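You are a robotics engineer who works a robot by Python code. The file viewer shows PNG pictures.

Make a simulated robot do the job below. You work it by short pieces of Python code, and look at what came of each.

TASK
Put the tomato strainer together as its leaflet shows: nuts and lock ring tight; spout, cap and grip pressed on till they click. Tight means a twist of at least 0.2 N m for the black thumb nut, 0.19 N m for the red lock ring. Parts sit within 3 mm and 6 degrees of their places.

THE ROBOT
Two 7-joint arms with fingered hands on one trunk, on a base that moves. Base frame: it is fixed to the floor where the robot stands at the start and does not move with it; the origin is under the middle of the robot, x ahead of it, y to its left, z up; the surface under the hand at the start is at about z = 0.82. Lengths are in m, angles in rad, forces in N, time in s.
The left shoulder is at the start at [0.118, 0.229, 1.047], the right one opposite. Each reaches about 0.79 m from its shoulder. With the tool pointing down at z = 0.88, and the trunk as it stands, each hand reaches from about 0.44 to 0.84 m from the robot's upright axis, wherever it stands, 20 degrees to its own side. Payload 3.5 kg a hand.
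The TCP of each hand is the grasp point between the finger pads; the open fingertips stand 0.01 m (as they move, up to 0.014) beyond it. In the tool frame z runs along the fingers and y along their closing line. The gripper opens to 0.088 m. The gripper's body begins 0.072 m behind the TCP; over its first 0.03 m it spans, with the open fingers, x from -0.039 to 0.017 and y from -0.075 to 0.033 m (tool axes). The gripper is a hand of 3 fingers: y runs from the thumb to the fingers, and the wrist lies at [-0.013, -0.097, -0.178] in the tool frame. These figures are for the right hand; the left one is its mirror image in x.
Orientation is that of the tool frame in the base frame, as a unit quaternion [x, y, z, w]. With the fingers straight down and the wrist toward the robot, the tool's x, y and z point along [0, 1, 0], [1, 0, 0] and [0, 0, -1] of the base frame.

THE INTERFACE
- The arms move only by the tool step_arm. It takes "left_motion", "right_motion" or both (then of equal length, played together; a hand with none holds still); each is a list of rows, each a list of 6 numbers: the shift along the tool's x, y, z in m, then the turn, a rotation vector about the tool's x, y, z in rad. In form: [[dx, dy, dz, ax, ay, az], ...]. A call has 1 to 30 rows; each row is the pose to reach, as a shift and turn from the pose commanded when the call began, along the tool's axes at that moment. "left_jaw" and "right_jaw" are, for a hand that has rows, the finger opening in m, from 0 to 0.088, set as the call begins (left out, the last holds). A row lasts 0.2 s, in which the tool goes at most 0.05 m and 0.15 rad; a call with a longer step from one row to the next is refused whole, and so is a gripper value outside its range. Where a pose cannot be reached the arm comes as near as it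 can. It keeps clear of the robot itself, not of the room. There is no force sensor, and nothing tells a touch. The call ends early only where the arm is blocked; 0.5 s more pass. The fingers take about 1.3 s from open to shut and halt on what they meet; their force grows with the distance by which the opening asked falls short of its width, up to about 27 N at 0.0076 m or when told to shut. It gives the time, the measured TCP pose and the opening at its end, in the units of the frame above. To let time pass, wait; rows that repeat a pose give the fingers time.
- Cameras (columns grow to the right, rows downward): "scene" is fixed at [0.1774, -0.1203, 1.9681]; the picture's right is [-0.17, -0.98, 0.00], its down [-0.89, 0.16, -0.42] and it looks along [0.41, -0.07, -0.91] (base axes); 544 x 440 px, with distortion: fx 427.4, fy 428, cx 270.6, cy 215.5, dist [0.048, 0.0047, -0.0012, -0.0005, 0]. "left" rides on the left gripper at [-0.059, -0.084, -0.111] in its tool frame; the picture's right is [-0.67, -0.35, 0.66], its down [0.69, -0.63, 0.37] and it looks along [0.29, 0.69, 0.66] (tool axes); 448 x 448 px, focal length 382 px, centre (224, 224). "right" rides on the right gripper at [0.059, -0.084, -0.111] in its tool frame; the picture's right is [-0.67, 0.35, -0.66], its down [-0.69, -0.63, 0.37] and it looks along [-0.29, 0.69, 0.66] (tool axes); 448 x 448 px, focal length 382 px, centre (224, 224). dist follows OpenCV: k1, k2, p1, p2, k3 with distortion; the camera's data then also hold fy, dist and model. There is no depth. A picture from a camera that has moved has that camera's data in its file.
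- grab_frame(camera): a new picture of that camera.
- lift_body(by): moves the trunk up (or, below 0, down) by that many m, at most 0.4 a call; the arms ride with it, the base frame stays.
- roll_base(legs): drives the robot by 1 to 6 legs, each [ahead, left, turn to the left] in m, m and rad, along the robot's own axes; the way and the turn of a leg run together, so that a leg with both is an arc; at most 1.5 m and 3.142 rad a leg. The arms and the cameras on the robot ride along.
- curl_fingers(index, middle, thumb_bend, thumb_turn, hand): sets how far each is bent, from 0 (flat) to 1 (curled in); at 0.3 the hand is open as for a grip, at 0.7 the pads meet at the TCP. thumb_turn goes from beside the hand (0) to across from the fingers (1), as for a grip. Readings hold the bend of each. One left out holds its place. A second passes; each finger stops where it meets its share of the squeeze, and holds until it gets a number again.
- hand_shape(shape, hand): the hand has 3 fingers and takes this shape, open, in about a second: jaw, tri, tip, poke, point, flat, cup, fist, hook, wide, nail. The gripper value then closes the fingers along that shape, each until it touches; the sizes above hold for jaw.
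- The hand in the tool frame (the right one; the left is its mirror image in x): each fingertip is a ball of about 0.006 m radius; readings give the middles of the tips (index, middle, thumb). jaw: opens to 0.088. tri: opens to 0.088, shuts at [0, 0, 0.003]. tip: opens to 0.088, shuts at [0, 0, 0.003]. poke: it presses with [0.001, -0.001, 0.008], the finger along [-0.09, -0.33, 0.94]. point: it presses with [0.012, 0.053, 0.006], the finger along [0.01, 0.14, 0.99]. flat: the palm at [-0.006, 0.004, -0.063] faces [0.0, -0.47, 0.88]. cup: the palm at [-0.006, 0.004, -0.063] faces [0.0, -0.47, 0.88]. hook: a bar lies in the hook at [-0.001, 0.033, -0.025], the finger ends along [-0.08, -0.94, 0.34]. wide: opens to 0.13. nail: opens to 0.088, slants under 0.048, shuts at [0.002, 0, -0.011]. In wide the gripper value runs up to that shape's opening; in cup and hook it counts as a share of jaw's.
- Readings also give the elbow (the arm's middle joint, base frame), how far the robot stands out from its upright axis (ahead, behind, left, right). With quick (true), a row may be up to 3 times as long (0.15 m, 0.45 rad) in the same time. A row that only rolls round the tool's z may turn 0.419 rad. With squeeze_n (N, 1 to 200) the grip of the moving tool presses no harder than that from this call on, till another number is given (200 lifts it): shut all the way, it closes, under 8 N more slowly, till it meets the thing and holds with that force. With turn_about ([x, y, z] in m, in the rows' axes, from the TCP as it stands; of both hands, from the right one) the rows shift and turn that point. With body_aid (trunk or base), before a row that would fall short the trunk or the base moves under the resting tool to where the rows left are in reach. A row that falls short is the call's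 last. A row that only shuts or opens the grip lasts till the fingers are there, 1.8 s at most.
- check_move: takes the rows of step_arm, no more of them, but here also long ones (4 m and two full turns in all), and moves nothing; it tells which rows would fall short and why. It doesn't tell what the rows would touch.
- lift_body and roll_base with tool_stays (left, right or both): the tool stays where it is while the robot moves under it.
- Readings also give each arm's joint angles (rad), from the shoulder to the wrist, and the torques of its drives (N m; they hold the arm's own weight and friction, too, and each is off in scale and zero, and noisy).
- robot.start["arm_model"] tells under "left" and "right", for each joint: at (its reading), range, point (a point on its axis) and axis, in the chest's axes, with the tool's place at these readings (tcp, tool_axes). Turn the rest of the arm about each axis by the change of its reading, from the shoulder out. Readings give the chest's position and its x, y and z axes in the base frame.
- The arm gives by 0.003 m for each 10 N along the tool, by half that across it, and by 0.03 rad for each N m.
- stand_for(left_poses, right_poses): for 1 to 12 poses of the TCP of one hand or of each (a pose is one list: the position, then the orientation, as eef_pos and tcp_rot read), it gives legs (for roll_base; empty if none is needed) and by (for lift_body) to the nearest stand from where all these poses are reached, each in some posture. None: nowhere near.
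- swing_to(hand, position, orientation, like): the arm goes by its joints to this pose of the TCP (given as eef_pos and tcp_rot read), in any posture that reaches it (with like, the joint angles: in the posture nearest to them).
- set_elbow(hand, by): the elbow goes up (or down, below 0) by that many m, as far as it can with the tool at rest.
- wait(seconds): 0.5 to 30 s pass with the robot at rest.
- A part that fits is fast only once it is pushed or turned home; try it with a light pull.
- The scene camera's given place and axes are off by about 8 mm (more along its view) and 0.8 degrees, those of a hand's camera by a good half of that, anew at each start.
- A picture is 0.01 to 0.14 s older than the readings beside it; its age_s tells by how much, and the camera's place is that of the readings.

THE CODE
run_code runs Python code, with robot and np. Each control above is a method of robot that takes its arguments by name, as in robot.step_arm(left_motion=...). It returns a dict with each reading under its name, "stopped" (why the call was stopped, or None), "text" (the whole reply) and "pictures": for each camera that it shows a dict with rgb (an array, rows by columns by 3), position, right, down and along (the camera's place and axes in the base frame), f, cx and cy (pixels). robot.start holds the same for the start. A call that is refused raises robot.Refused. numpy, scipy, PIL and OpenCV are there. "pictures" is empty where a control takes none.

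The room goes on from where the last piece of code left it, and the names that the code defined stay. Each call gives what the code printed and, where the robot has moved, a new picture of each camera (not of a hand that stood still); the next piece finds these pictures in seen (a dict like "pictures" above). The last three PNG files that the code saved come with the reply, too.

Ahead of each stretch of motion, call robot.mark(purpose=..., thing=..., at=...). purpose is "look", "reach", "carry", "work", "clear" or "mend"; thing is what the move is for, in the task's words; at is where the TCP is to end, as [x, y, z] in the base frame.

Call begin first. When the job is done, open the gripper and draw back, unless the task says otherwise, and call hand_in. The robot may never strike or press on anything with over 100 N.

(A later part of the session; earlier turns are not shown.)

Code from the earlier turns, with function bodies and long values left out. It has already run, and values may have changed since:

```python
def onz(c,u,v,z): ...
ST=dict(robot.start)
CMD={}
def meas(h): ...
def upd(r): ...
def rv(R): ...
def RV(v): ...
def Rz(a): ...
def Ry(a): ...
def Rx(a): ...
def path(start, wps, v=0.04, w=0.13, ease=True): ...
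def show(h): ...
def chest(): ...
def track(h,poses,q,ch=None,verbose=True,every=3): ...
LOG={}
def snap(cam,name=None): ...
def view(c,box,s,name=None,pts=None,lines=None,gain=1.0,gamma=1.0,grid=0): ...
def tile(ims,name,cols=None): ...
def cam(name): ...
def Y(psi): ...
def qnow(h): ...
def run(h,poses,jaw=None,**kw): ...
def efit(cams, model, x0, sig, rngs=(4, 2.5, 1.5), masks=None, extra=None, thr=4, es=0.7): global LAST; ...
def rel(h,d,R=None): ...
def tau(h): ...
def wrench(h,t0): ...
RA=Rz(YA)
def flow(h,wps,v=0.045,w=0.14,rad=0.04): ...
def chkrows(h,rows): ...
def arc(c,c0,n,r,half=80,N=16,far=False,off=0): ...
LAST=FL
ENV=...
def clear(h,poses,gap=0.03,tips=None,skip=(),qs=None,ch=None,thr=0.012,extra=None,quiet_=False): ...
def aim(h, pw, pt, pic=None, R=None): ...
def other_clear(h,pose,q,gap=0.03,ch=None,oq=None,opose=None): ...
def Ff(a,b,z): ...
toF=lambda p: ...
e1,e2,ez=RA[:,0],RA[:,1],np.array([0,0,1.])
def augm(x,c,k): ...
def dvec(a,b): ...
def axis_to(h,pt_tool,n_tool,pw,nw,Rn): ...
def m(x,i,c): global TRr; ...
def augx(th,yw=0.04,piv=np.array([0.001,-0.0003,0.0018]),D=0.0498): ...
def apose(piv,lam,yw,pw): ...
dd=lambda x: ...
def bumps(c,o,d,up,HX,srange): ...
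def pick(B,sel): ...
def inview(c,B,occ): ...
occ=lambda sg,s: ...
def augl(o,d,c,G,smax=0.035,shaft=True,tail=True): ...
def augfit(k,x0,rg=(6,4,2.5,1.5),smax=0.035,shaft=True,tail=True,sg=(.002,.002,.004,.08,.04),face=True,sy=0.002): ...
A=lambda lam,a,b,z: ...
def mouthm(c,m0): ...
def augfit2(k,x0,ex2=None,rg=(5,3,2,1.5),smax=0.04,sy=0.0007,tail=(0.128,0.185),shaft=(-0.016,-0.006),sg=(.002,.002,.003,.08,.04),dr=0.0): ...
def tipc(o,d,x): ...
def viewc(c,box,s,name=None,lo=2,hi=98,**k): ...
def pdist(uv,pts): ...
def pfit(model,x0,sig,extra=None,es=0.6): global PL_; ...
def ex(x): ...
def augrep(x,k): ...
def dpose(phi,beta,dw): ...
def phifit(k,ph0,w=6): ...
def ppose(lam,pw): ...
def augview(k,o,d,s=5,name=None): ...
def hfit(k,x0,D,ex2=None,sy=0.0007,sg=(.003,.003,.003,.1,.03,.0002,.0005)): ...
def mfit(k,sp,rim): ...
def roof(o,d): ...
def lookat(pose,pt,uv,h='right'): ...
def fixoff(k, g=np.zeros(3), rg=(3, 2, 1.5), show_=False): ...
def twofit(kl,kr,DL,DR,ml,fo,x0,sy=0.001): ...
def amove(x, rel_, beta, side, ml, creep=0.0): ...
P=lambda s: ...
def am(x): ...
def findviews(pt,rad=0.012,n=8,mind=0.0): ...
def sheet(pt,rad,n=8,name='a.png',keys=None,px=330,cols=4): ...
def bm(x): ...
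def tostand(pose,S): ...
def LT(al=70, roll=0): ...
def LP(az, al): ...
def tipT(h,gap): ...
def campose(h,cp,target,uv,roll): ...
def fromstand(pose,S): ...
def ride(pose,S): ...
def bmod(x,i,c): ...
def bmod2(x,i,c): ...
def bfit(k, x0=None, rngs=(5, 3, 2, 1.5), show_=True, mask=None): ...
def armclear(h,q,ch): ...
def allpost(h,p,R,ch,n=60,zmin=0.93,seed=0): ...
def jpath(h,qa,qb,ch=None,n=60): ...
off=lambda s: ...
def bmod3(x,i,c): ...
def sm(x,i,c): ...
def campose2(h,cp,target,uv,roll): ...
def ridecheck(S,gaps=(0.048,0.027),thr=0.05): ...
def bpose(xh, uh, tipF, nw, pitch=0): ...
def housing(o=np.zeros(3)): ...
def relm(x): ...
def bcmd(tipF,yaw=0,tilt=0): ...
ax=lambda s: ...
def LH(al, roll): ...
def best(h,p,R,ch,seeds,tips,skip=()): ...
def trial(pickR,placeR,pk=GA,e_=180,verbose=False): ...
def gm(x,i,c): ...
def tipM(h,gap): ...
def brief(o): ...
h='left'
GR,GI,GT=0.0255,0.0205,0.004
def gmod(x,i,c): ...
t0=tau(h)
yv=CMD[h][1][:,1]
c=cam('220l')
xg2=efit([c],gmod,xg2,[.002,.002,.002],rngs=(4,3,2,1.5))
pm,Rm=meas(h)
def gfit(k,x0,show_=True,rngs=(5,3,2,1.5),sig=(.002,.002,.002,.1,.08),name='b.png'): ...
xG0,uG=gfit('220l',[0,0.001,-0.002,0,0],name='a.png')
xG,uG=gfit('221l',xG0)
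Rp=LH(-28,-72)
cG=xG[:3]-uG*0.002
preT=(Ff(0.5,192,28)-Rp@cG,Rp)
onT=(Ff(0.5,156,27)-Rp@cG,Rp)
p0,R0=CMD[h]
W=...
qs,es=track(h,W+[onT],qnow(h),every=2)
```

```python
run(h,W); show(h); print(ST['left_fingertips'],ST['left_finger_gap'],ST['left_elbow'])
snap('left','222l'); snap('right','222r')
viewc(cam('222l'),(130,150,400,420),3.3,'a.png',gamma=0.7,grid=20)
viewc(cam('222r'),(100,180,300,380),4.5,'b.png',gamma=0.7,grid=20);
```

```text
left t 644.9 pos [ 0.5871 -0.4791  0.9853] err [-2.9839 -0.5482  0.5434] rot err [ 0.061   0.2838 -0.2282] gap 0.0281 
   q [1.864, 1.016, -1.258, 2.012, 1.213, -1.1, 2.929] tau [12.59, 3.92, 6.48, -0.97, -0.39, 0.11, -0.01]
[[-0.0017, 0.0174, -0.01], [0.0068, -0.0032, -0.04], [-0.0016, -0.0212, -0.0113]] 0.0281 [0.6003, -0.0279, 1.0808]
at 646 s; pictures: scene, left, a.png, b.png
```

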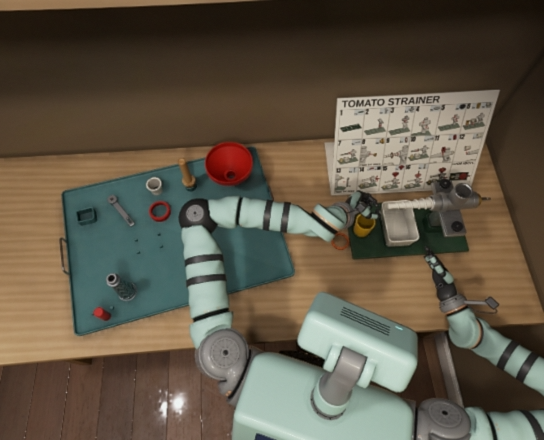

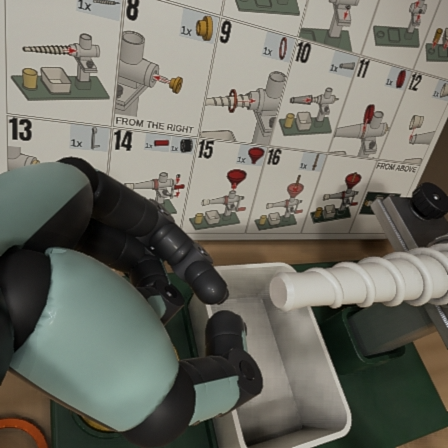

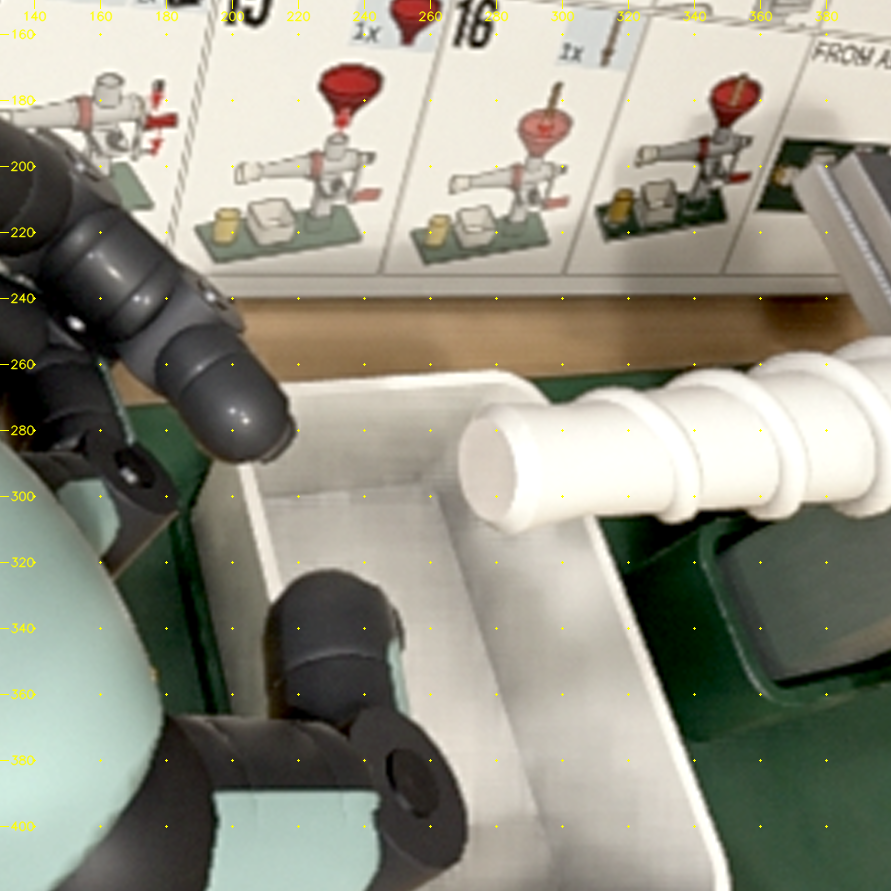

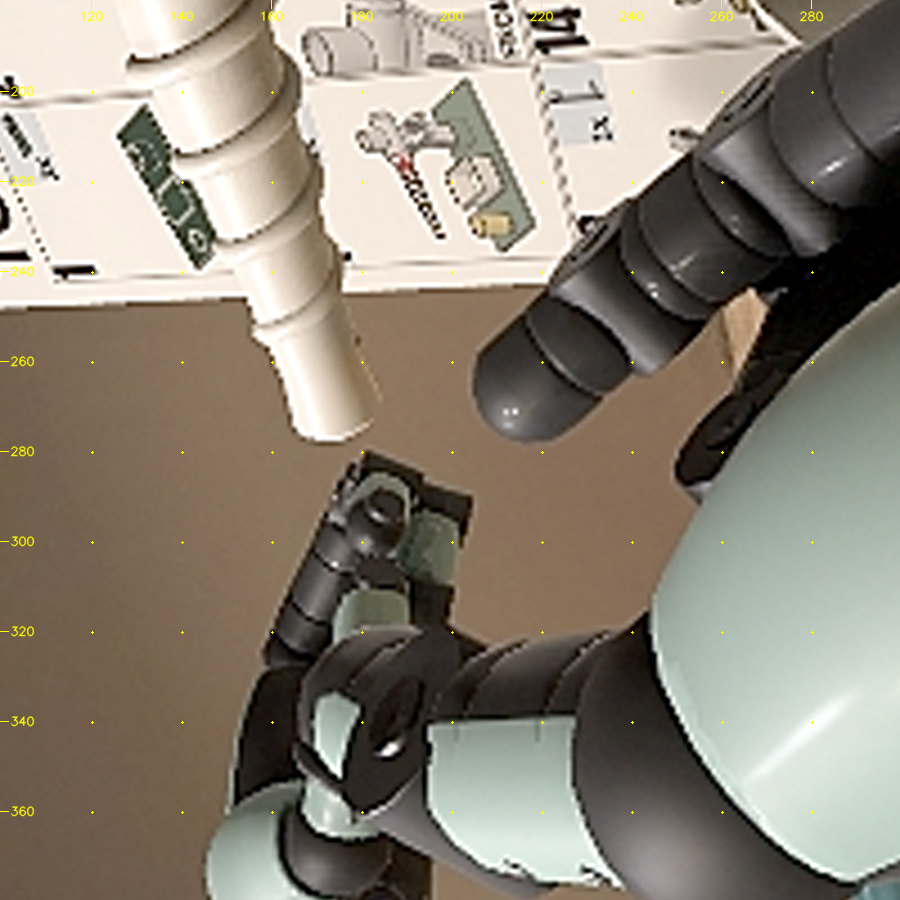

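```python
snap('scene','222s'); cs_=cam('222s'); cl=cam('222l')
a=viewc(cs_,(310,205,390,275),9,None,grid=10); b=viewc(cl,(0,370,90,448),8,None,grid=10); tile([a,b],'a.png')
p_=onz(cs_,340.5,241.5,0.824); print(p_,toF(p_))
print([toF(onz(cl,u_,v_,0.826)).round(1) for u_,v_ in [(5,419),(25,420),(40,428),(48,443)]])
print([toF(onz(cam('190l'),u_,v_,0.830)).round(1) for u_,v_ in [(103,138),(265,88),(110,141),(268,80),(283,10)]])
```

```text
[ 0.5732 -0.3975  0.824 ] [ -28.7559  269.4547 -133.    ]
[array([  -3. ,  269.8, -131. ]), array([  -5.9,  259.3, -131. ]), array([ -12.2,  251.2, -131. ]), array([ -21.4,  247. , -131. ])]
[array([  81.,  243., -127.]), array([ -91.9,  248.9, -127. ]), array([  65.9,  248.9, -127. ]), array([ -92.7,  244.2, -127. ]), array([ -91.3,  197. , -127. ])]
at 646 s; pictures: a.png
```

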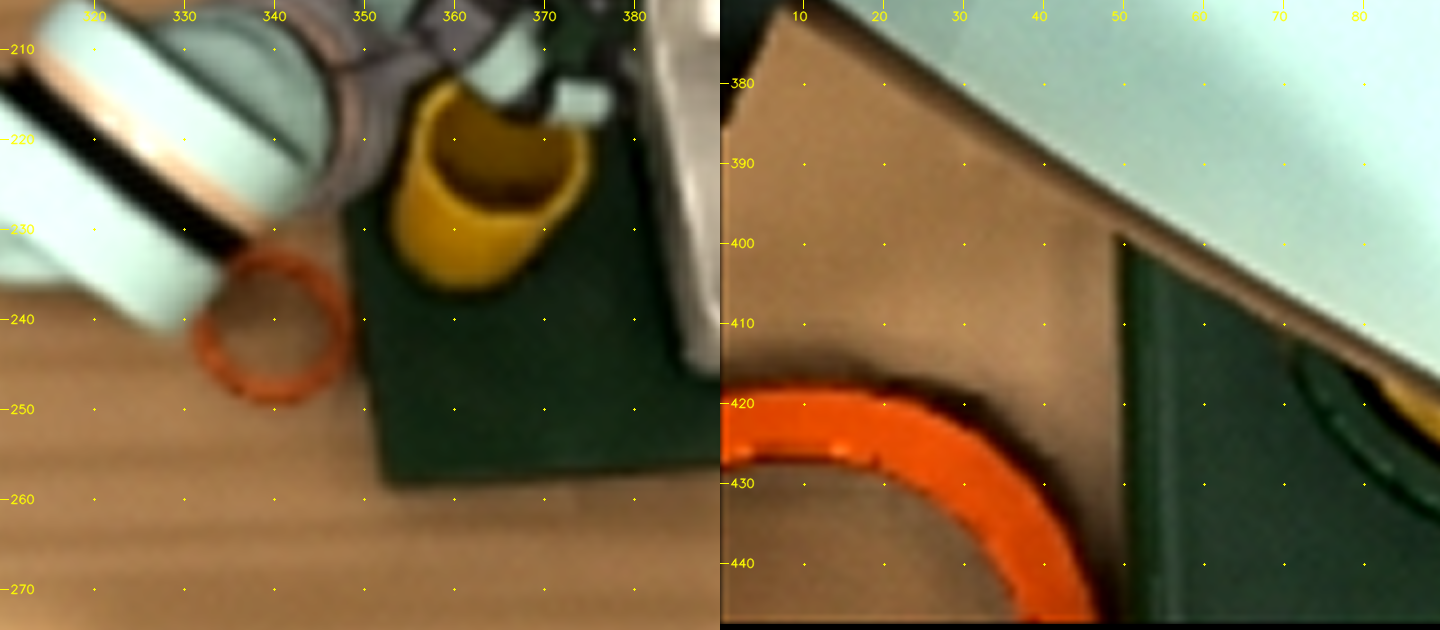

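```python
ENV.pop('gasket'); ch=chest()
TF=np.array([[-0.0059,0.035,0.0033],[0.0094,0.0574,0.002],[-0.0006,-0.038,0.003]])
def ringpose(e1c,e2c,tilt=13.0):
    n=RA@np.array([0,-np.sin(np.radians(tilt)),-np.cos(np.radians(tilt))]); return Ff(e1c,e2c,-135+8.0),n
for e1c in (-58,-62):
  for al in (-22,-30,-38):
    out=[]
    for rot in (0,-15,-30,-45):
        c0,n=ringpose(e1c,251); y=RV(-n*np.radians(rot))@e1; w=np.cross(y,n); a=np.radians(al)
        R=np.c_[n*np.sin(a)+w*np.cos(a),y,n*np.cos(a)-w*np.sin(a)]
        p=c0-R@np.array([-0.003,0,0.003]); o=clear('left',[(p,R)],tips=TF,quiet_=True)
        d={a_[1]:(float(a_[0]),a_[3]) for a_ in o}; out.append((rot,d['cup'],d['base'][0],d['table'][0]))
    print(e1c,al,out)
print((RA.T@R).round(2))
```

```text
-58 -22 [(0, (6.0, 'index'), -1.1, 1.1), (-15, (2.3, 'index'), -4.9, -0.3), (-30, (-6.0, 'middle'), -3.1, -2.3), (-45, (-12.9, 'middletip'), -1.6, -4.0)]
-58 -30 [(0, (1.2, 'index'), -0.9, 0.7), (-15, (-0.1, 'middle'), -5.3, 0.0), (-30, (-8.8, 'middle'), -3.5, -2.0), (-45, (-12.8, 'middletip'), -1.9, -3.7)]
-58 -38 [(0, (-2.6, 'index'), -0.8, 0.3), (-15, (-4.9, 'middle'), -5.7, 0.3), (-30, (-10.6, 'middle'), -3.8, -1.7), (-45, (-12.8, 'middletip'), -2.3, -3.4)]
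-62 -22 [(0, (8.5, 'index'), -1.1, 1.1), (-15, (5.2, 'index'), -4.9, -0.3), (-30, (-4.1, 'middle'), -3.1, -2.3), (-45, (-10.2, 'middletip'), -1.6, -4.0)]
-62 -30 [(0, (4.3, 'index'), -0.9, 0.7), (-15, (0.9, 'middle'), -5.3, 0.0), (-30, (-6.3, 'middle'), -3.5, -2.0), (-45, (-10.0, 'middletip'), -1.9, -3.7)]
-62 -38 [(0, (0.8, 'index'), -0.8, 0.3), (-15, (-3.5, 'middle'), -5.7, 0.3), (-30, (-7.5, 'middle'), -3.8, -1.7), (-45, (-9.9, 'middletip'), -2.3, -3.4)]
[[ 0.56  0.71  0.44]
 [ 0.68 -0.69  0.25]
 [ 0.47  0.16 -0.87]]
at 646 s; pictures: none, as the robot has not moved
```

```python
Rn=Y(-6.25)@Rx(-1.5); G2=Ff(-28,272,-135)
hov=(G2+ez*0.018,Rn)
p0,R0=CMD[h]
W=flow(h,[(p0+e2*0.05+[0,0,-0.005],R0@RV(0.45*rv(R0.T@Rn))),(hov[0]+[0,0,0.07],R0@RV(0.95*rv(R0.T@Rn))),hov],v=0.04,w=0.14,rad=0.04)
qs,es=track(h,W,qnow(h),every=3); clear(h,W,tips=np.array([[0,0.033,-0.007],[0.007,-0.003,-0.04],[0,-0.034,-0.007]]),qs=qs,thr=0.03); ok=chkrows(h,W)
robot.mark(purpose='mend',thing='orange gasket',at=[float(a) for a in G2])
run(h,W,jaw=0.054,squeeze_n=200); show(h); print(ST['left_fingertips'],ST['left_finger_gap'])
snap('left','223l'); c=cam('223l')
xg2=efit([c],gmod,G2,[.003,.003,.001],rngs=(7,4,2,1.5)); print(toF(xg2))
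viewc(c,(100,100,448,448),2.8,'a.png',lines=LAST[0][1],pts=LAST[0][2],gamma=0.7,grid=20);
```

```text
0 [ 0.5908 -0.4718  0.9841] [ 1.84  1.01 -1.21  2.01  1.29 -1.19  2.86] err 0.0000 elbow [ 0.6  -0.03  1.08]
3 [ 0.5931 -0.4361  0.9762] [ 1.98  1.01 -1.26  1.98  1.62 -1.49  2.66] err 0.0000 elbow [ 0.59 -0.03  1.11]
6 [ 0.5835 -0.4098  0.9403] [ 2.13  0.92 -1.45  1.98  1.79 -1.73  2.62] err 0.0000 elbow [ 0.58 -0.07  1.14]
9 [ 0.5743 -0.3951  0.8562] [ 2.14  0.75 -1.68  1.96  1.76 -1.82  2.68] err 0.0000 elbow [ 0.58 -0.12  1.13]
10 [ 0.5743 -0.3951  0.84  ] [ 2.12  0.72 -1.7   1.95  1.73 -1.81  2.69] err 0.0000 elbow [ 0.58 -0.12  1.12]
clear: [(17.6, 'table', 10, 'thumbtip'), (21.7, 'cup', 10, 'index'), (26.6, 'base', 10, 'thumbtip')]
left 11 rows: every row is in reach
left t 648.4 pos [ 0.5742 -0.3956  0.8407] err [-0.0782 -0.5316  0.7   ] rot err [-0.0037 -0.0406  0.1734] gap 0.0541 
   q [2.154, 0.73, -1.73, 1.953, 1.728, -1.775, 2.681] tau [12.94, 4.29, 5.45, -1.54, -0.4, -0.18, -0.03]
[[0.0, 0.0333, -0.007], [0.0068, -0.0032, -0.04], [0.0001, -0.0345, -0.0085]] 0.0541
fit [ 0.5763 -0.3952  0.8194] 
 sd [0.0002 0.0002 0.0003] n 71 rms 0.70
[ -26.0231  272.1305 -137.5616]
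at 648 s; pictures: scene, left, a.png
```

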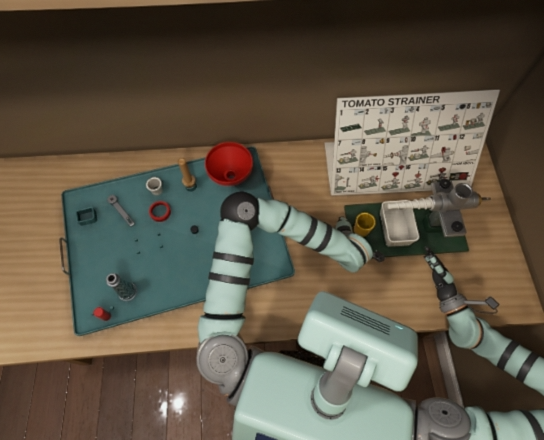

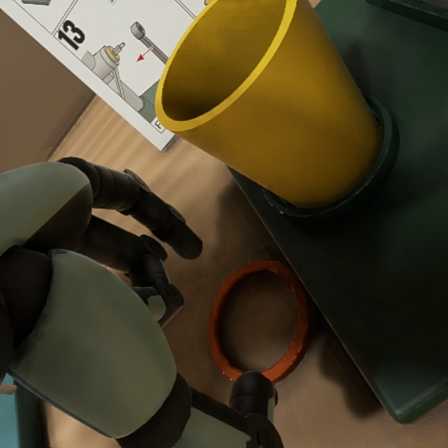

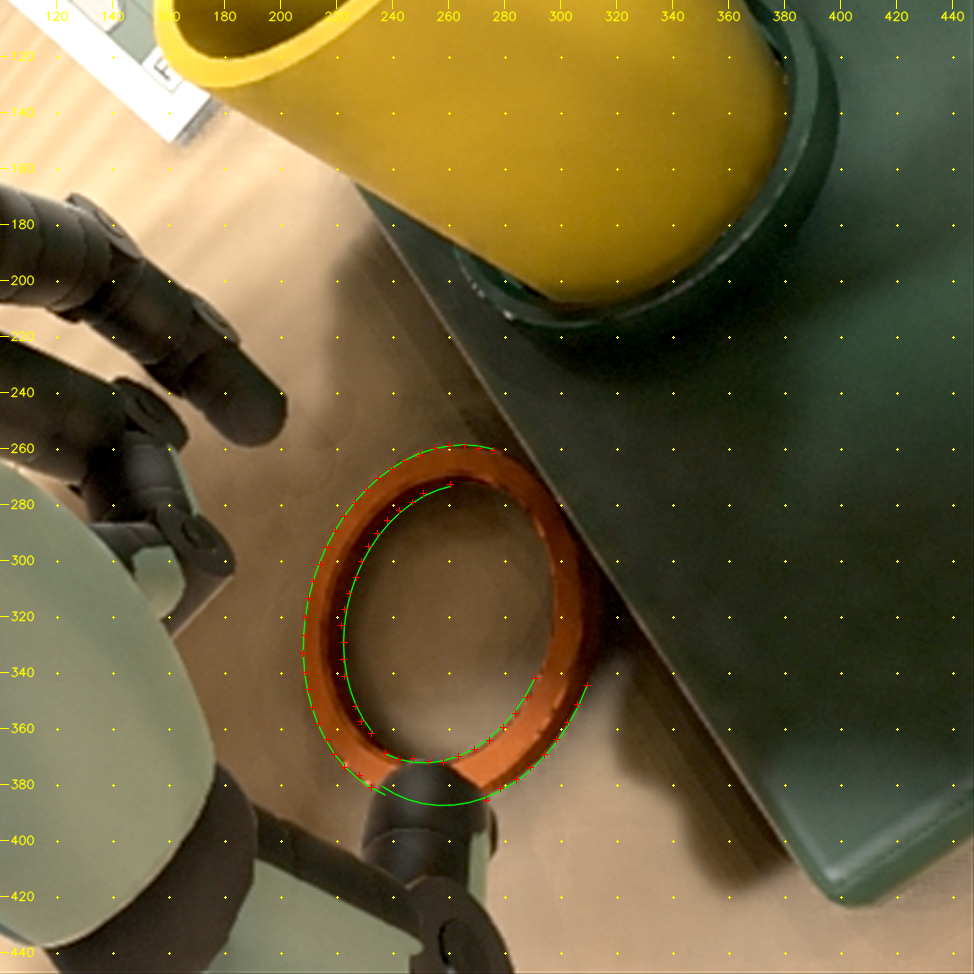

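```python
for z in (0.8274,0.8294): print([toF(onz(c,u_,v_,z)).round(1) for u_,v_ in [(228,168),(298,278),(380,404),(402,411),(440,383)]], toF(onz(c,440,401,0.8194)).round(1))
T_=np.array(ST['left_fingertips']); pt=(T_[0]+T_[2])/2
g=aim(h,xg2+ez*0.0105,pt)
run(h,path(CMD[h],[g],0.008)); t0=tau(h)
snap('left','224l'); c=cam('224l')
xg2=efit([c],gmod,xg2,[.002,.002,.002],rngs=(4,3,2,1.5)); print(toF(xg2))
pm,Rm=meas(h); print(ST['left_fingertips'],'tips over gasket floor',((np.array(ST['left_fingertips'])@Rm.T+pm-xg2)@RA*1000).round(1))
viewc(c,(130,180,448,448),3,'b.png',lines=LAST[0][1],pts=LAST[0][2],gamma=0.7,grid=20);
```

```text
[array([  49.7,  245. , -129.6]), array([ -28.5,  245.7, -129.6]), array([ -77.9,  245.6, -129.6]), array([ -82.2,  241.5, -129.6]), array([ -81.8,  228.7, -129.6])] [ -83.6  233.1 -137.6]
[array([  47. ,  244.4, -127.6]), array([ -29.9,  245.1, -127.6]), array([ -78.4,  245. , -127.6]), array([ -82.7,  240.9, -127.6]), array([ -82.2,  228.3, -127.6])] [ -83.6  233.1 -137.6]
fit [ 0.5778 -0.395   0.8188] 
 sd [0.0002 0.0002 0.0002] n 71 rms 0.62
[ -24.4681  272.4379 -138.1648]
[[0.0, 0.0333, -0.007], [0.0068, -0.0032, -0.04], [0.0001, -0.0345, -0.0085]] tips over gasket floor [[ 33.8   0.3  10.3]
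 [ -3.6   7.   42.4]
 [-34.1   0.2  10.1]]
at 650 s; pictures: scene, left, b.png
```

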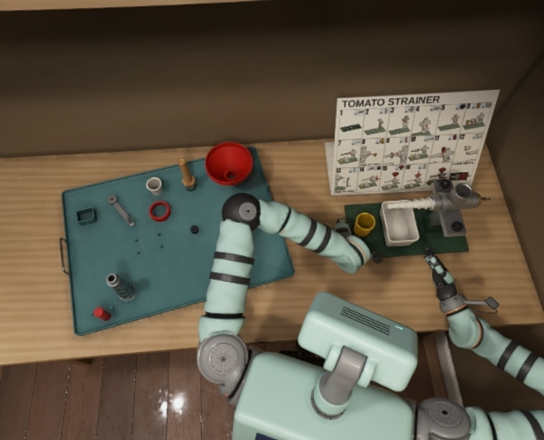

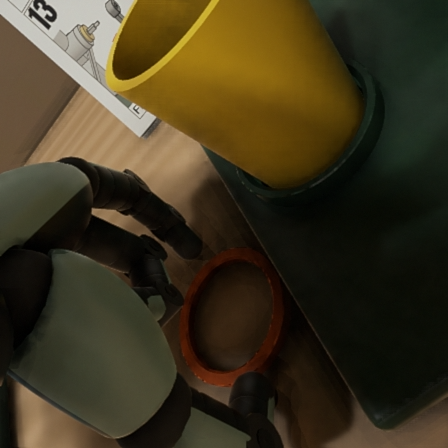

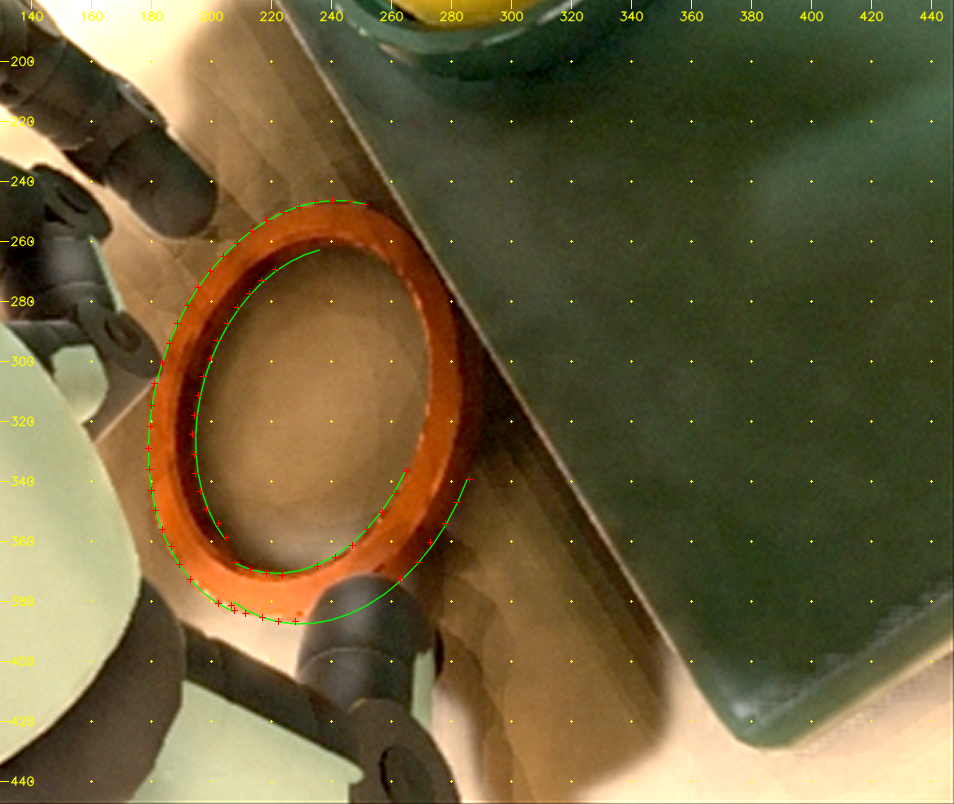

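```python
run(h,[rel(h,np.array([0,0,z])) for z in (-0.002,-0.0042)]); print(wrench(h,t0).round(1),ST['left_fingertips'])
run(h,[rel(h,np.array([0,0,-0.0005*k])) for k in range(1,7)],jaw=0.0,squeeze_n=5); print(ST['t'],wrench(h,t0).round(1),ST['left_fingertips'],ST['left_finger_gap'])
snap('left','225l')
xG,uG=gfit('225l',[0,0.001,-0.001,0,0],rngs=(7,4,2,1.5))
```

```text
[-1.8  1.5  2.7 -0.1 -0.2  0. ] [[0.0, 0.0333, -0.007], [0.0068, -0.0032, -0.04], [0.0001, -0.0345, -0.0085]]
652.7 [ 0.7 -1.3  7.4  0.2 -0.2  0.2] [[-0.0002, 0.0277, -0.0108], [0.0062, -0.0031, -0.0477], [0.0003, -0.027, -0.0112]] 0.0434
fit [ 0.001   0.0025 -0.0002  0.0143  0.0077] 
 sd [0.0003 0.0003 0.0004 0.0076 0.0067] n 70 rms 0.58
angles [0.8 0.4] tips behind front face [10.8 10.7]
at 653 s; pictures: scene, left, b.png
```

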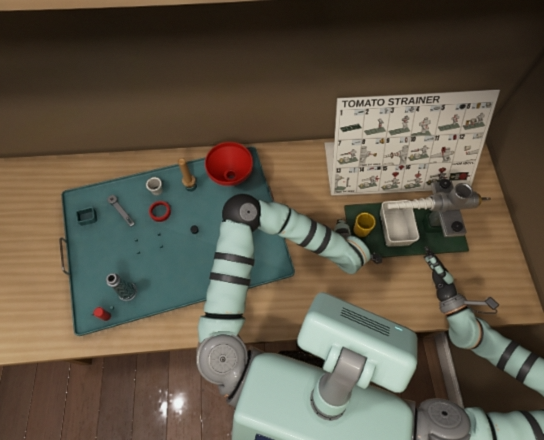

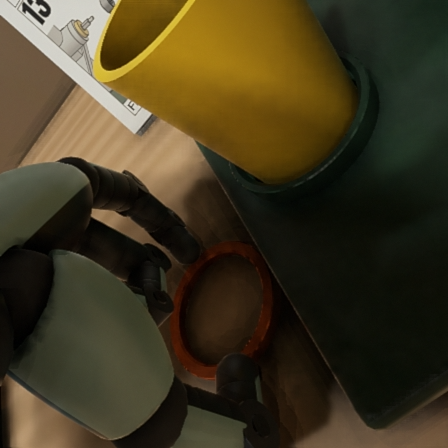

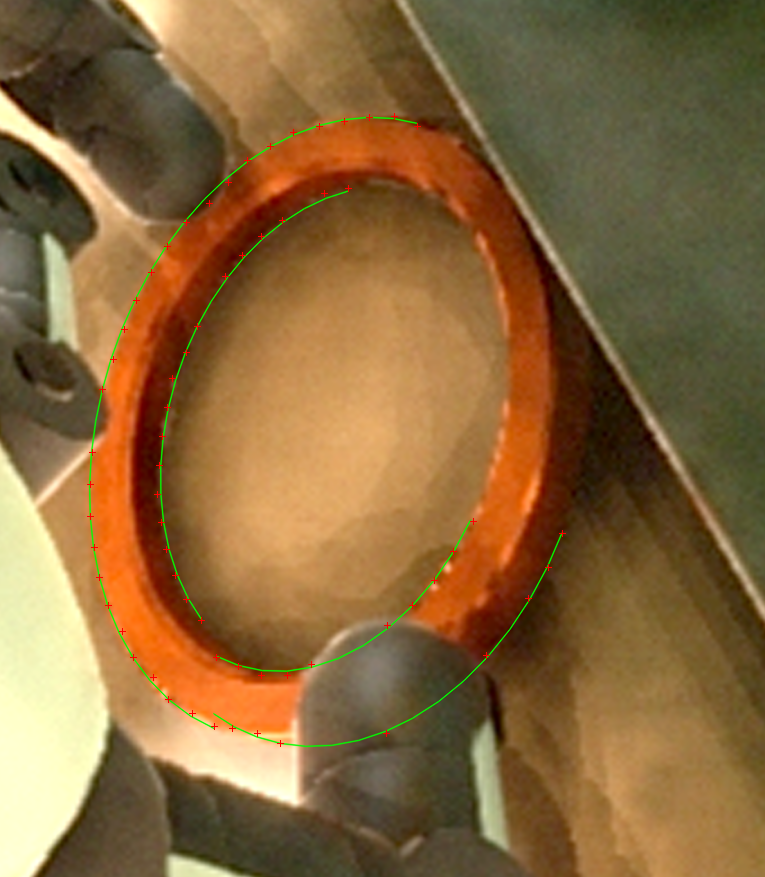

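```python
p0,R0=CMD[h]; Rt=RV(-e1*np.radians(13))@R0; print(RA.T@Rt[:,2])
xt=np.array([0.0007,0.0023,-0.0004]); off=np.array([-0.0008,0.0003,-0.0005])
pt_=Ff(-57.5,258.5,-138+7.2+1.2)-Rt@xt+off
Rh=R0@RV(0.5*rv(R0.T@Rt))
W=[(p0+[0,0,0.009],R0),(p0+e2*0.001-e1*0.006+[0,0,0.019],Rh),(pt_+e1*0.006+e2*0.002+[0,0,0.007],Rt),(pt_,Rt)]
run(h,W); show(h); print(ST['left_fingertips'])
snap('left','226l'); xG,uG=gfit('226l',xG,rngs=(7,4,2,1.5))
pm,Rm=meas(h); print(toF(pm+Rm@xG[:3]),RA.T@Rm@uG)
```

```text
[ 0.0262 -0.2249 -0.974 ]
left t 654.0 pos [ 0.5414 -0.4073  0.828 ] err [ 1.0768 -1.7917  1.3908] rot err [-0.2574  0.0167  0.2828] gap 0.0424 
   q [2.094, 0.745, -1.712, 2.11, 1.511, -1.707, 2.934] tau [11.7, 2.59, 5.01, -0.89, 0.04, 0.02, -0.07]
[[-0.0007, 0.0281, -0.0097], [0.0062, -0.0031, -0.0477], [0.0003, -0.027, -0.0112]]
fit [-0.0004  0.0019 -0.0006  0.0123 -0.0137] 
 sd [0.0003 0.0003 0.0004 0.0089 0.0084] n 55 rms 0.66
angles [ 0.7 -0.8] tips behind front face [ 8.7 11. ]
[ -57.5002  256.0675 -128.2776] [ 0.0411 -0.2169 -0.9753]
at 654 s; pictures: scene, left, b.png
```

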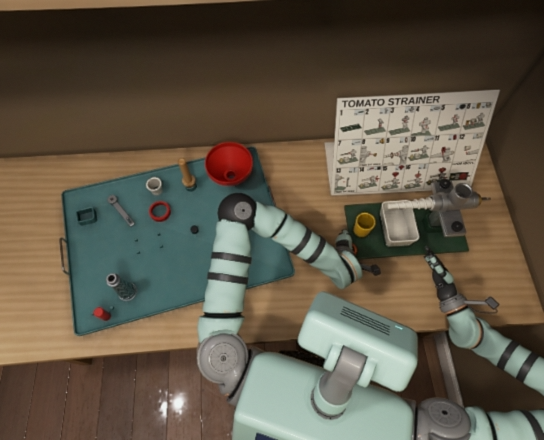

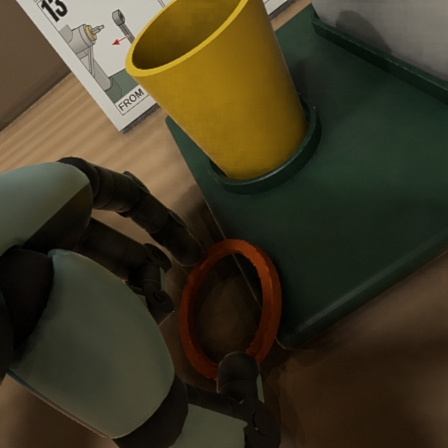

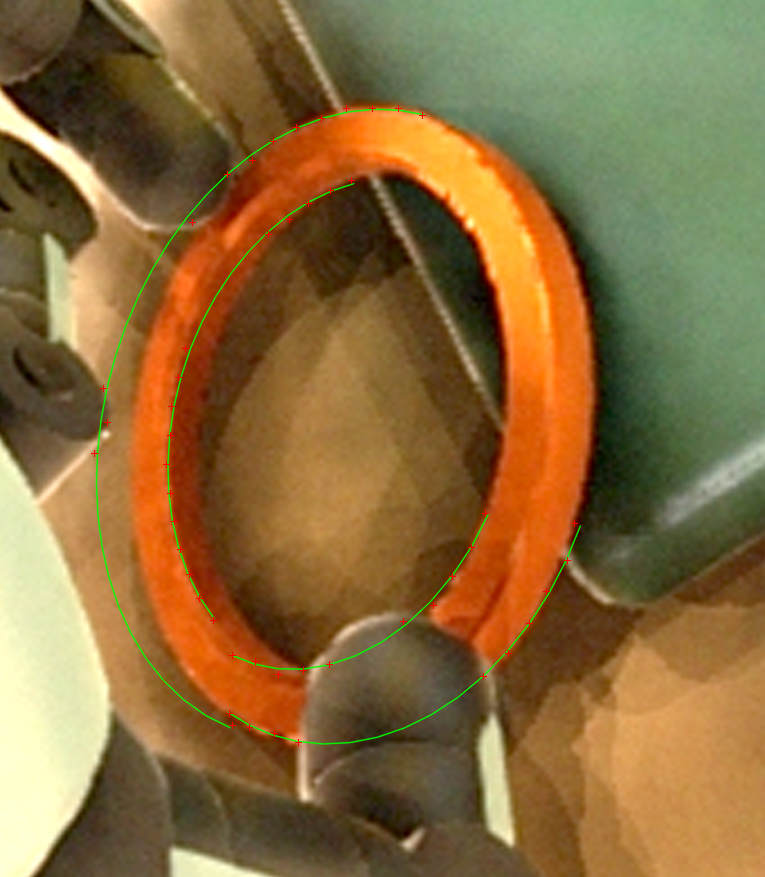

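```python
p0,R0=CMD[h]
Rn=Y(-6.25)@Ry(-12)
W=[(p0,R0),(p0+[0,0,0.001],R0),(p0+[0,0,0.004],R0)]+path((p0+[0,0,0.004],R0),[(p0+e2*0.012+[0,0,0.026],Rn)],0.02,0.13)
run(h,W,jaw=0.056,squeeze_n=200)
upd(robot.hand_shape(shape='jaw',hand='left'))
upd(robot.curl_fingers(index=0.44,middle=0.27,thumb_bend=0.42,hand='left')); print(ST['t'],ST['left_fingertips'],ST['left_bend'])
snap('left','227l'); c=cam('227l')
def wfit(k,x0,offs=0,box=(150,190,380,420),rngs=(7,4,2,1.5),s=4):
    # gasket in world: underside centre in F (mm), tilts
    c=cam(k)
    def nn(x): v=RA@np.array([np.sin(np.radians(x[4])),-np.sin(np.radians(x[3])),-np.cos(np.radians(x[3]))]); return v/np.linalg.norm(v)
    def m(x,i,c):
        o=Ff(*x[:3]); n=nn(x); T=o-n*GT
        return [arc(c,T,n,GR,85,30,far=True),arc(c,o,n,GR,60,20,off=offs),arc(c,T,n,GI,50,14,off=offs),arc(c,o,n,GI,60,20,far=True),arc(c,T,n,GI,50,12,far=True)]
    x=efit([c],m,x0,[2,2,2,6,4],rngs=rngs); viewc(c,box,s,'b.png',lines=LAST[0][1],pts=LAST[0][2],gamma=0.7,grid=20); return x,Ff(*x[:3]),nn(x)
xw,oG,nG=wfit('227l',[-57,257,-131,16,0])
```

```text
658.1 [[-0.0053, 0.0348, 0.0031], [0.0101, 0.0537, 0.0029], [-0.0029, -0.0386, 0.0015]] [0.44, 0.27, 0.44, 0.97]
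fit [ -57.3337  254.6821 -130.4176   19.183     1.3672] 
 sd [0.2547 0.0994 0.4568 0.3276 0.3446] n 98 rms 0.44
at 658 s; pictures: scene, left, b.png
```

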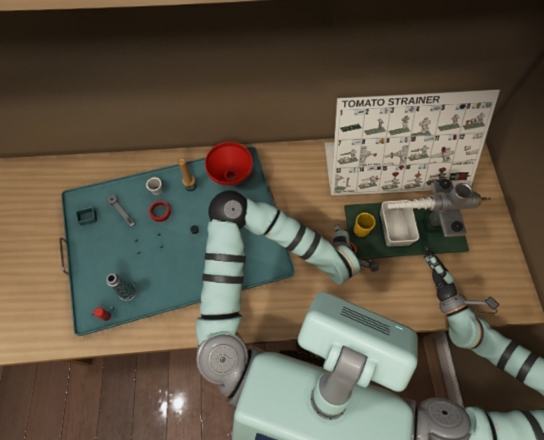

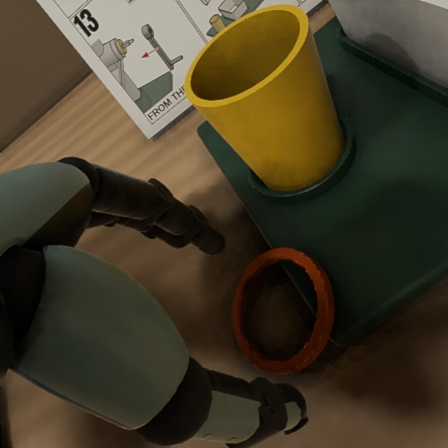

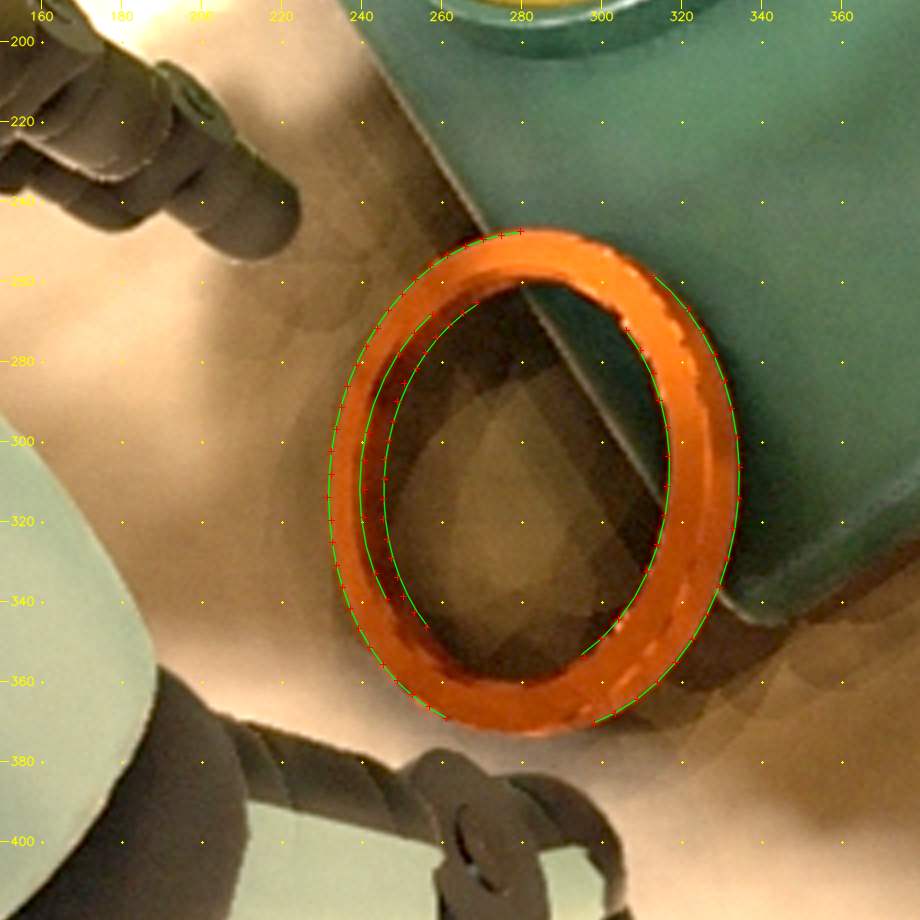

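```python
import inspect
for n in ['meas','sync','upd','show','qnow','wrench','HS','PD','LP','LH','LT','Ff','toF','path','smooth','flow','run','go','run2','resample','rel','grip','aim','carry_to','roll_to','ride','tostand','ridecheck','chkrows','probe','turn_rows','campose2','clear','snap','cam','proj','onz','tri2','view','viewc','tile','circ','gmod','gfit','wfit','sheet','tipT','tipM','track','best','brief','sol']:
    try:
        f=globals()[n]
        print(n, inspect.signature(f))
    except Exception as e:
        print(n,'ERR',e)
print(list(LOG.keys())[-10:])
```

```text
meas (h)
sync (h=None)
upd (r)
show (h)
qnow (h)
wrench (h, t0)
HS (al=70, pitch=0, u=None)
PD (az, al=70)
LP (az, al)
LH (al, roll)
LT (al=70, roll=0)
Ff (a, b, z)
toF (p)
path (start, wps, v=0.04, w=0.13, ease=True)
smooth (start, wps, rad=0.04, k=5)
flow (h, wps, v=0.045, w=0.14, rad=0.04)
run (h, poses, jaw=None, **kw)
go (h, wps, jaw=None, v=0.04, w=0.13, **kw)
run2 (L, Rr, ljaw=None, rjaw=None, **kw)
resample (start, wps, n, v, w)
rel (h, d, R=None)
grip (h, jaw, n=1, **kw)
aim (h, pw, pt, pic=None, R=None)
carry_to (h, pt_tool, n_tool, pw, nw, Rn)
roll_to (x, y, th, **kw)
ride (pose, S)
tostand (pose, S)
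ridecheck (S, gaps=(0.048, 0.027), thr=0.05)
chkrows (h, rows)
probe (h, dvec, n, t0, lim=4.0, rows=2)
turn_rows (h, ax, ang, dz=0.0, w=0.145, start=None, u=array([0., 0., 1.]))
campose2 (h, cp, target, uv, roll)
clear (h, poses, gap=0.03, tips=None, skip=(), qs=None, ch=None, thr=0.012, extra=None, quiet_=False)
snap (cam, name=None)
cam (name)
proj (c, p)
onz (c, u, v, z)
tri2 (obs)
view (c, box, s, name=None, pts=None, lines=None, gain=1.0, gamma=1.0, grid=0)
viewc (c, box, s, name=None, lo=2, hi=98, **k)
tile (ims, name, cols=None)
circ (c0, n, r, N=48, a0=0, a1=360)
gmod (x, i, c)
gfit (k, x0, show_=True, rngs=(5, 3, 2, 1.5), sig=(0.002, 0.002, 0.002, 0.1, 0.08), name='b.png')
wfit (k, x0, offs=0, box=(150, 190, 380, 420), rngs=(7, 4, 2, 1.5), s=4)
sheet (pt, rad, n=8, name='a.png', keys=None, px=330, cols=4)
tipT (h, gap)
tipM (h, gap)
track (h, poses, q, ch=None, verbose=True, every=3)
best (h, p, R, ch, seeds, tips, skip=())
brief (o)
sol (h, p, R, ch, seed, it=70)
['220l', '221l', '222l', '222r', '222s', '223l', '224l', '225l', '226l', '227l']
at 658 s; pictures: none, as the robot has not moved
```

```python
kl=snap('left','228l'); ks=snap('scene','228s'); kr=snap('right','228r')
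print(kl,ks,kr)
view('228l',(0,0,448,448),2,'a.png')
view('228s',(0,0,544,440),2,'b.png')
view('228r',(0,0,448,448),2,'c.png')
show('left'); show('right')
print(ST.keys())
print(toF(meas('left')[0]), xw, toF(oG), nG)
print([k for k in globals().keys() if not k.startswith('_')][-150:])
```

```text
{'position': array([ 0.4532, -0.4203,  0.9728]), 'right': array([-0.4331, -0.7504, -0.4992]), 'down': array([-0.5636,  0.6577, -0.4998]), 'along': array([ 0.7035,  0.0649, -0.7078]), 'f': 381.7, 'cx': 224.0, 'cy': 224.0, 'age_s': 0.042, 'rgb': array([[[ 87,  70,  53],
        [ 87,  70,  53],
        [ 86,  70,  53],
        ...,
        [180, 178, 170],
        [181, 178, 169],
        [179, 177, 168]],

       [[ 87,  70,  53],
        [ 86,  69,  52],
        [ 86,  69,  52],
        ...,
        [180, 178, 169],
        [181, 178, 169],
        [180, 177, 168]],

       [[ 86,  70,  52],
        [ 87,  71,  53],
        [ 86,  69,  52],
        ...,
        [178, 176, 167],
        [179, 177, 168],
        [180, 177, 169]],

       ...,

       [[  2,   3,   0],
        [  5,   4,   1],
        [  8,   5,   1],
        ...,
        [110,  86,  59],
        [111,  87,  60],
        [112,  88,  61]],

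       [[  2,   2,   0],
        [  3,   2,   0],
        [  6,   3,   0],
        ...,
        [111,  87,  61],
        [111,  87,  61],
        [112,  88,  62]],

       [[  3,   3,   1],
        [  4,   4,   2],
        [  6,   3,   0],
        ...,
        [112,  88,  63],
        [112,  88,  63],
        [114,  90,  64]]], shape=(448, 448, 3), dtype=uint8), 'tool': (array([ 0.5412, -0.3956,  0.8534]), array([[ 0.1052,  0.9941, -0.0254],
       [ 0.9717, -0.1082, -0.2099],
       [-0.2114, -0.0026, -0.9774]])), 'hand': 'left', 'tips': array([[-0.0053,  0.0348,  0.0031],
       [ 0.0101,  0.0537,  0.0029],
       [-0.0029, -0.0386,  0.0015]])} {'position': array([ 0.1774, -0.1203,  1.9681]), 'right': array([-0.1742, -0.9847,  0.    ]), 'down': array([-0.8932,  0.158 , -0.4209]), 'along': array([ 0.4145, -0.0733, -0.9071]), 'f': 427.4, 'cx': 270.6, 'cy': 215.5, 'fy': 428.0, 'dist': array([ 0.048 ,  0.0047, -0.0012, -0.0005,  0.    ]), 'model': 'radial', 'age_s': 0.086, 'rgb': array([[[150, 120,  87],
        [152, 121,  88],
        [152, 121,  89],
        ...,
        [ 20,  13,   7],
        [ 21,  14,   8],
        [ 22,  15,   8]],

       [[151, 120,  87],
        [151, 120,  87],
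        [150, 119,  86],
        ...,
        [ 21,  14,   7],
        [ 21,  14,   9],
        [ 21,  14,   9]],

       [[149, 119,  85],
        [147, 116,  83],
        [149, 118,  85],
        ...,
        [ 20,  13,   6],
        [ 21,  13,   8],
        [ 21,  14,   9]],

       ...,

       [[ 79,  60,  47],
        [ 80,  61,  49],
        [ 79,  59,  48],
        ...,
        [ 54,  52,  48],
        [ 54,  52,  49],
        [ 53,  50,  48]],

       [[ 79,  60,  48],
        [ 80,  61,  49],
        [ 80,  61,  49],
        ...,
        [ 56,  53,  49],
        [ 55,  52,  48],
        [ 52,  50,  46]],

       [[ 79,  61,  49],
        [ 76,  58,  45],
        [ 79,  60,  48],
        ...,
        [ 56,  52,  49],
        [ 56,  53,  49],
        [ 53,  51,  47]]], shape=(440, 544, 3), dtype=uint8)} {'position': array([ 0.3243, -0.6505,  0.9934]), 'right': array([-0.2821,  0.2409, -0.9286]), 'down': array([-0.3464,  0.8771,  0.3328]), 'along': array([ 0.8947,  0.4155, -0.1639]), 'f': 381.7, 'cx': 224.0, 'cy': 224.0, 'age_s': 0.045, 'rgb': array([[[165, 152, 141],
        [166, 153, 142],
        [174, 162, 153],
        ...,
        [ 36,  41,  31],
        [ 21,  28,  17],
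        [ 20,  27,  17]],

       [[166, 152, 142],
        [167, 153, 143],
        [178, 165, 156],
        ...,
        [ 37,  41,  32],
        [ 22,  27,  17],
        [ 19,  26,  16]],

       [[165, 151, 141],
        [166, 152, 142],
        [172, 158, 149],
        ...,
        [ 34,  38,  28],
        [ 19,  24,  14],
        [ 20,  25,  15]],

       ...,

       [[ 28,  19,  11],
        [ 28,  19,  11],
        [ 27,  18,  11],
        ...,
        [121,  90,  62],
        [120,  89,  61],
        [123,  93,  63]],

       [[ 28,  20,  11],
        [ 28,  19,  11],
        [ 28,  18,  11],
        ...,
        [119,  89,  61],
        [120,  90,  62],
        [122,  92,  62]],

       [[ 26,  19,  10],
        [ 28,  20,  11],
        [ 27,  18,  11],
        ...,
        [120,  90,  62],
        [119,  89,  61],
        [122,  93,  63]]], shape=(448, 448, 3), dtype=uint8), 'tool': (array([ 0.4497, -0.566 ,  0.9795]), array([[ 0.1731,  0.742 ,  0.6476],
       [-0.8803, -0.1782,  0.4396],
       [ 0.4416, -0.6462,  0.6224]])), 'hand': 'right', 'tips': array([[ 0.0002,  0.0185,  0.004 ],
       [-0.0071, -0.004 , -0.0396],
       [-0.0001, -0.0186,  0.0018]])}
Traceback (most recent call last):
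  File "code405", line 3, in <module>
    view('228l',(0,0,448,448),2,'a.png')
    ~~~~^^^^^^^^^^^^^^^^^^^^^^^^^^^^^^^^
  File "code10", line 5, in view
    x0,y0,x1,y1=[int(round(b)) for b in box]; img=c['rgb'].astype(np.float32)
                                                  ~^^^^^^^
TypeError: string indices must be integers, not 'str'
at 658 s; pictures: none, as the robot has not moved
```

```python
view(cam('228l'),(0,0,448,448),2,'a.png')
view(cam('228s'),(0,0,544,440),2,'b.png')
view(cam('228r'),(0,0,448,448),2,'c.png')
show('left'); show('right')
print(ST.keys())
print(toF(meas('left')[0]), xw, toF(oG), nG)
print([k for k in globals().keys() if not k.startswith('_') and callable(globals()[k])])
```

```text
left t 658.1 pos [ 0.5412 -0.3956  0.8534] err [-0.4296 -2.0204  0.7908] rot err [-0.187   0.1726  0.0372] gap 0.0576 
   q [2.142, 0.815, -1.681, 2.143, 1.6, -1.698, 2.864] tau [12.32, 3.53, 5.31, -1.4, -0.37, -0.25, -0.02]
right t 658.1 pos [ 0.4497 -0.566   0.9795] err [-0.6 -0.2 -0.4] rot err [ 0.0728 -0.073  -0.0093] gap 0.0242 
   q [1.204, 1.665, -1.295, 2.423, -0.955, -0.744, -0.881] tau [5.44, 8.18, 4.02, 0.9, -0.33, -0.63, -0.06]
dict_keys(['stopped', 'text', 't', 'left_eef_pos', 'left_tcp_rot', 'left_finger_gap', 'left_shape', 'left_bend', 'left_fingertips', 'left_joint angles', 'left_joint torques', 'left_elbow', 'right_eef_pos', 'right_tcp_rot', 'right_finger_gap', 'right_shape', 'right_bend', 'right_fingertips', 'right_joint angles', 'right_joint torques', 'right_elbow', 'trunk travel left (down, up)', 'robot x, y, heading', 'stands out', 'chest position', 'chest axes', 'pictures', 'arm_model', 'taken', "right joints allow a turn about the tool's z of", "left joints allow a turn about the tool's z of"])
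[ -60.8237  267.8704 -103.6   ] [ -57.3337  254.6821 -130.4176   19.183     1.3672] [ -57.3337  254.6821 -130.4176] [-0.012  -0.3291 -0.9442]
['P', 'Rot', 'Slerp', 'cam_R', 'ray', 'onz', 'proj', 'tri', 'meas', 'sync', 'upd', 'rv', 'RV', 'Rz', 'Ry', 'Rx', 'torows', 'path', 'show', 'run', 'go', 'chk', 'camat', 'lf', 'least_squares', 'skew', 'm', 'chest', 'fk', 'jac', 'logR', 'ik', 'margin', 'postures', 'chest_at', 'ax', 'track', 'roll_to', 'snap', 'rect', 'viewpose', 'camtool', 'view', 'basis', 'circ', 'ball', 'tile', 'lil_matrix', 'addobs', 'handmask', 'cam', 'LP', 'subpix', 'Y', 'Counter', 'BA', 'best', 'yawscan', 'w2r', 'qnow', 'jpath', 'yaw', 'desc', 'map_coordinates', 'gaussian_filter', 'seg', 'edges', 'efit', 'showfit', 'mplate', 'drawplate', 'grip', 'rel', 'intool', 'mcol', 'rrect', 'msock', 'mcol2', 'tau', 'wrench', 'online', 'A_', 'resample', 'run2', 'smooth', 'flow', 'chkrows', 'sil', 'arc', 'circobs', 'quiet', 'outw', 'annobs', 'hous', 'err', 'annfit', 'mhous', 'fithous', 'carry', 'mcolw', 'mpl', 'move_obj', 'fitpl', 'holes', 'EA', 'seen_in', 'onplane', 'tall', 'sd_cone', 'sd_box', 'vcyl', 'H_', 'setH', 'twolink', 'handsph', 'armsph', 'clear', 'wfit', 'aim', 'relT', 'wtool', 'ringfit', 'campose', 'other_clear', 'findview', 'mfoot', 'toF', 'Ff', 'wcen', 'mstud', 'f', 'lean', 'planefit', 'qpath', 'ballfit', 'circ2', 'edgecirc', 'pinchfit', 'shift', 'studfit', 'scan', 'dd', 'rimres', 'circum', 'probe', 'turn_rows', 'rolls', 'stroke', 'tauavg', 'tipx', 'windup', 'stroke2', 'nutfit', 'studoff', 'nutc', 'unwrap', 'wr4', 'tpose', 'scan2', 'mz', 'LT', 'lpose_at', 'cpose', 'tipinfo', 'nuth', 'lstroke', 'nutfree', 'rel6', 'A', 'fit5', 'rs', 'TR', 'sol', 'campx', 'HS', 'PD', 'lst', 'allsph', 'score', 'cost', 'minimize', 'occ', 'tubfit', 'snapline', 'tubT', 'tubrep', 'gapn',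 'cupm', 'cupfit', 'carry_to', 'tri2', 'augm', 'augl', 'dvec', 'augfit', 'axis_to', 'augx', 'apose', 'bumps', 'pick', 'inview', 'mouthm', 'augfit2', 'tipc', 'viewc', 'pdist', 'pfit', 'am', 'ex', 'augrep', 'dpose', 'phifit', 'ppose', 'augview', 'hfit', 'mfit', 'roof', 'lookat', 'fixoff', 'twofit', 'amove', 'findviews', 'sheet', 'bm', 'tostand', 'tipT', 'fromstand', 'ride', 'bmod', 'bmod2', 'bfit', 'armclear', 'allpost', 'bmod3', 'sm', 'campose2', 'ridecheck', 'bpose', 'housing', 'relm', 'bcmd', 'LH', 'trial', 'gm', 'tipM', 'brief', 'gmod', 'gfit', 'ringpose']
at 658 s; pictures: a.png, b.png, c.png
```

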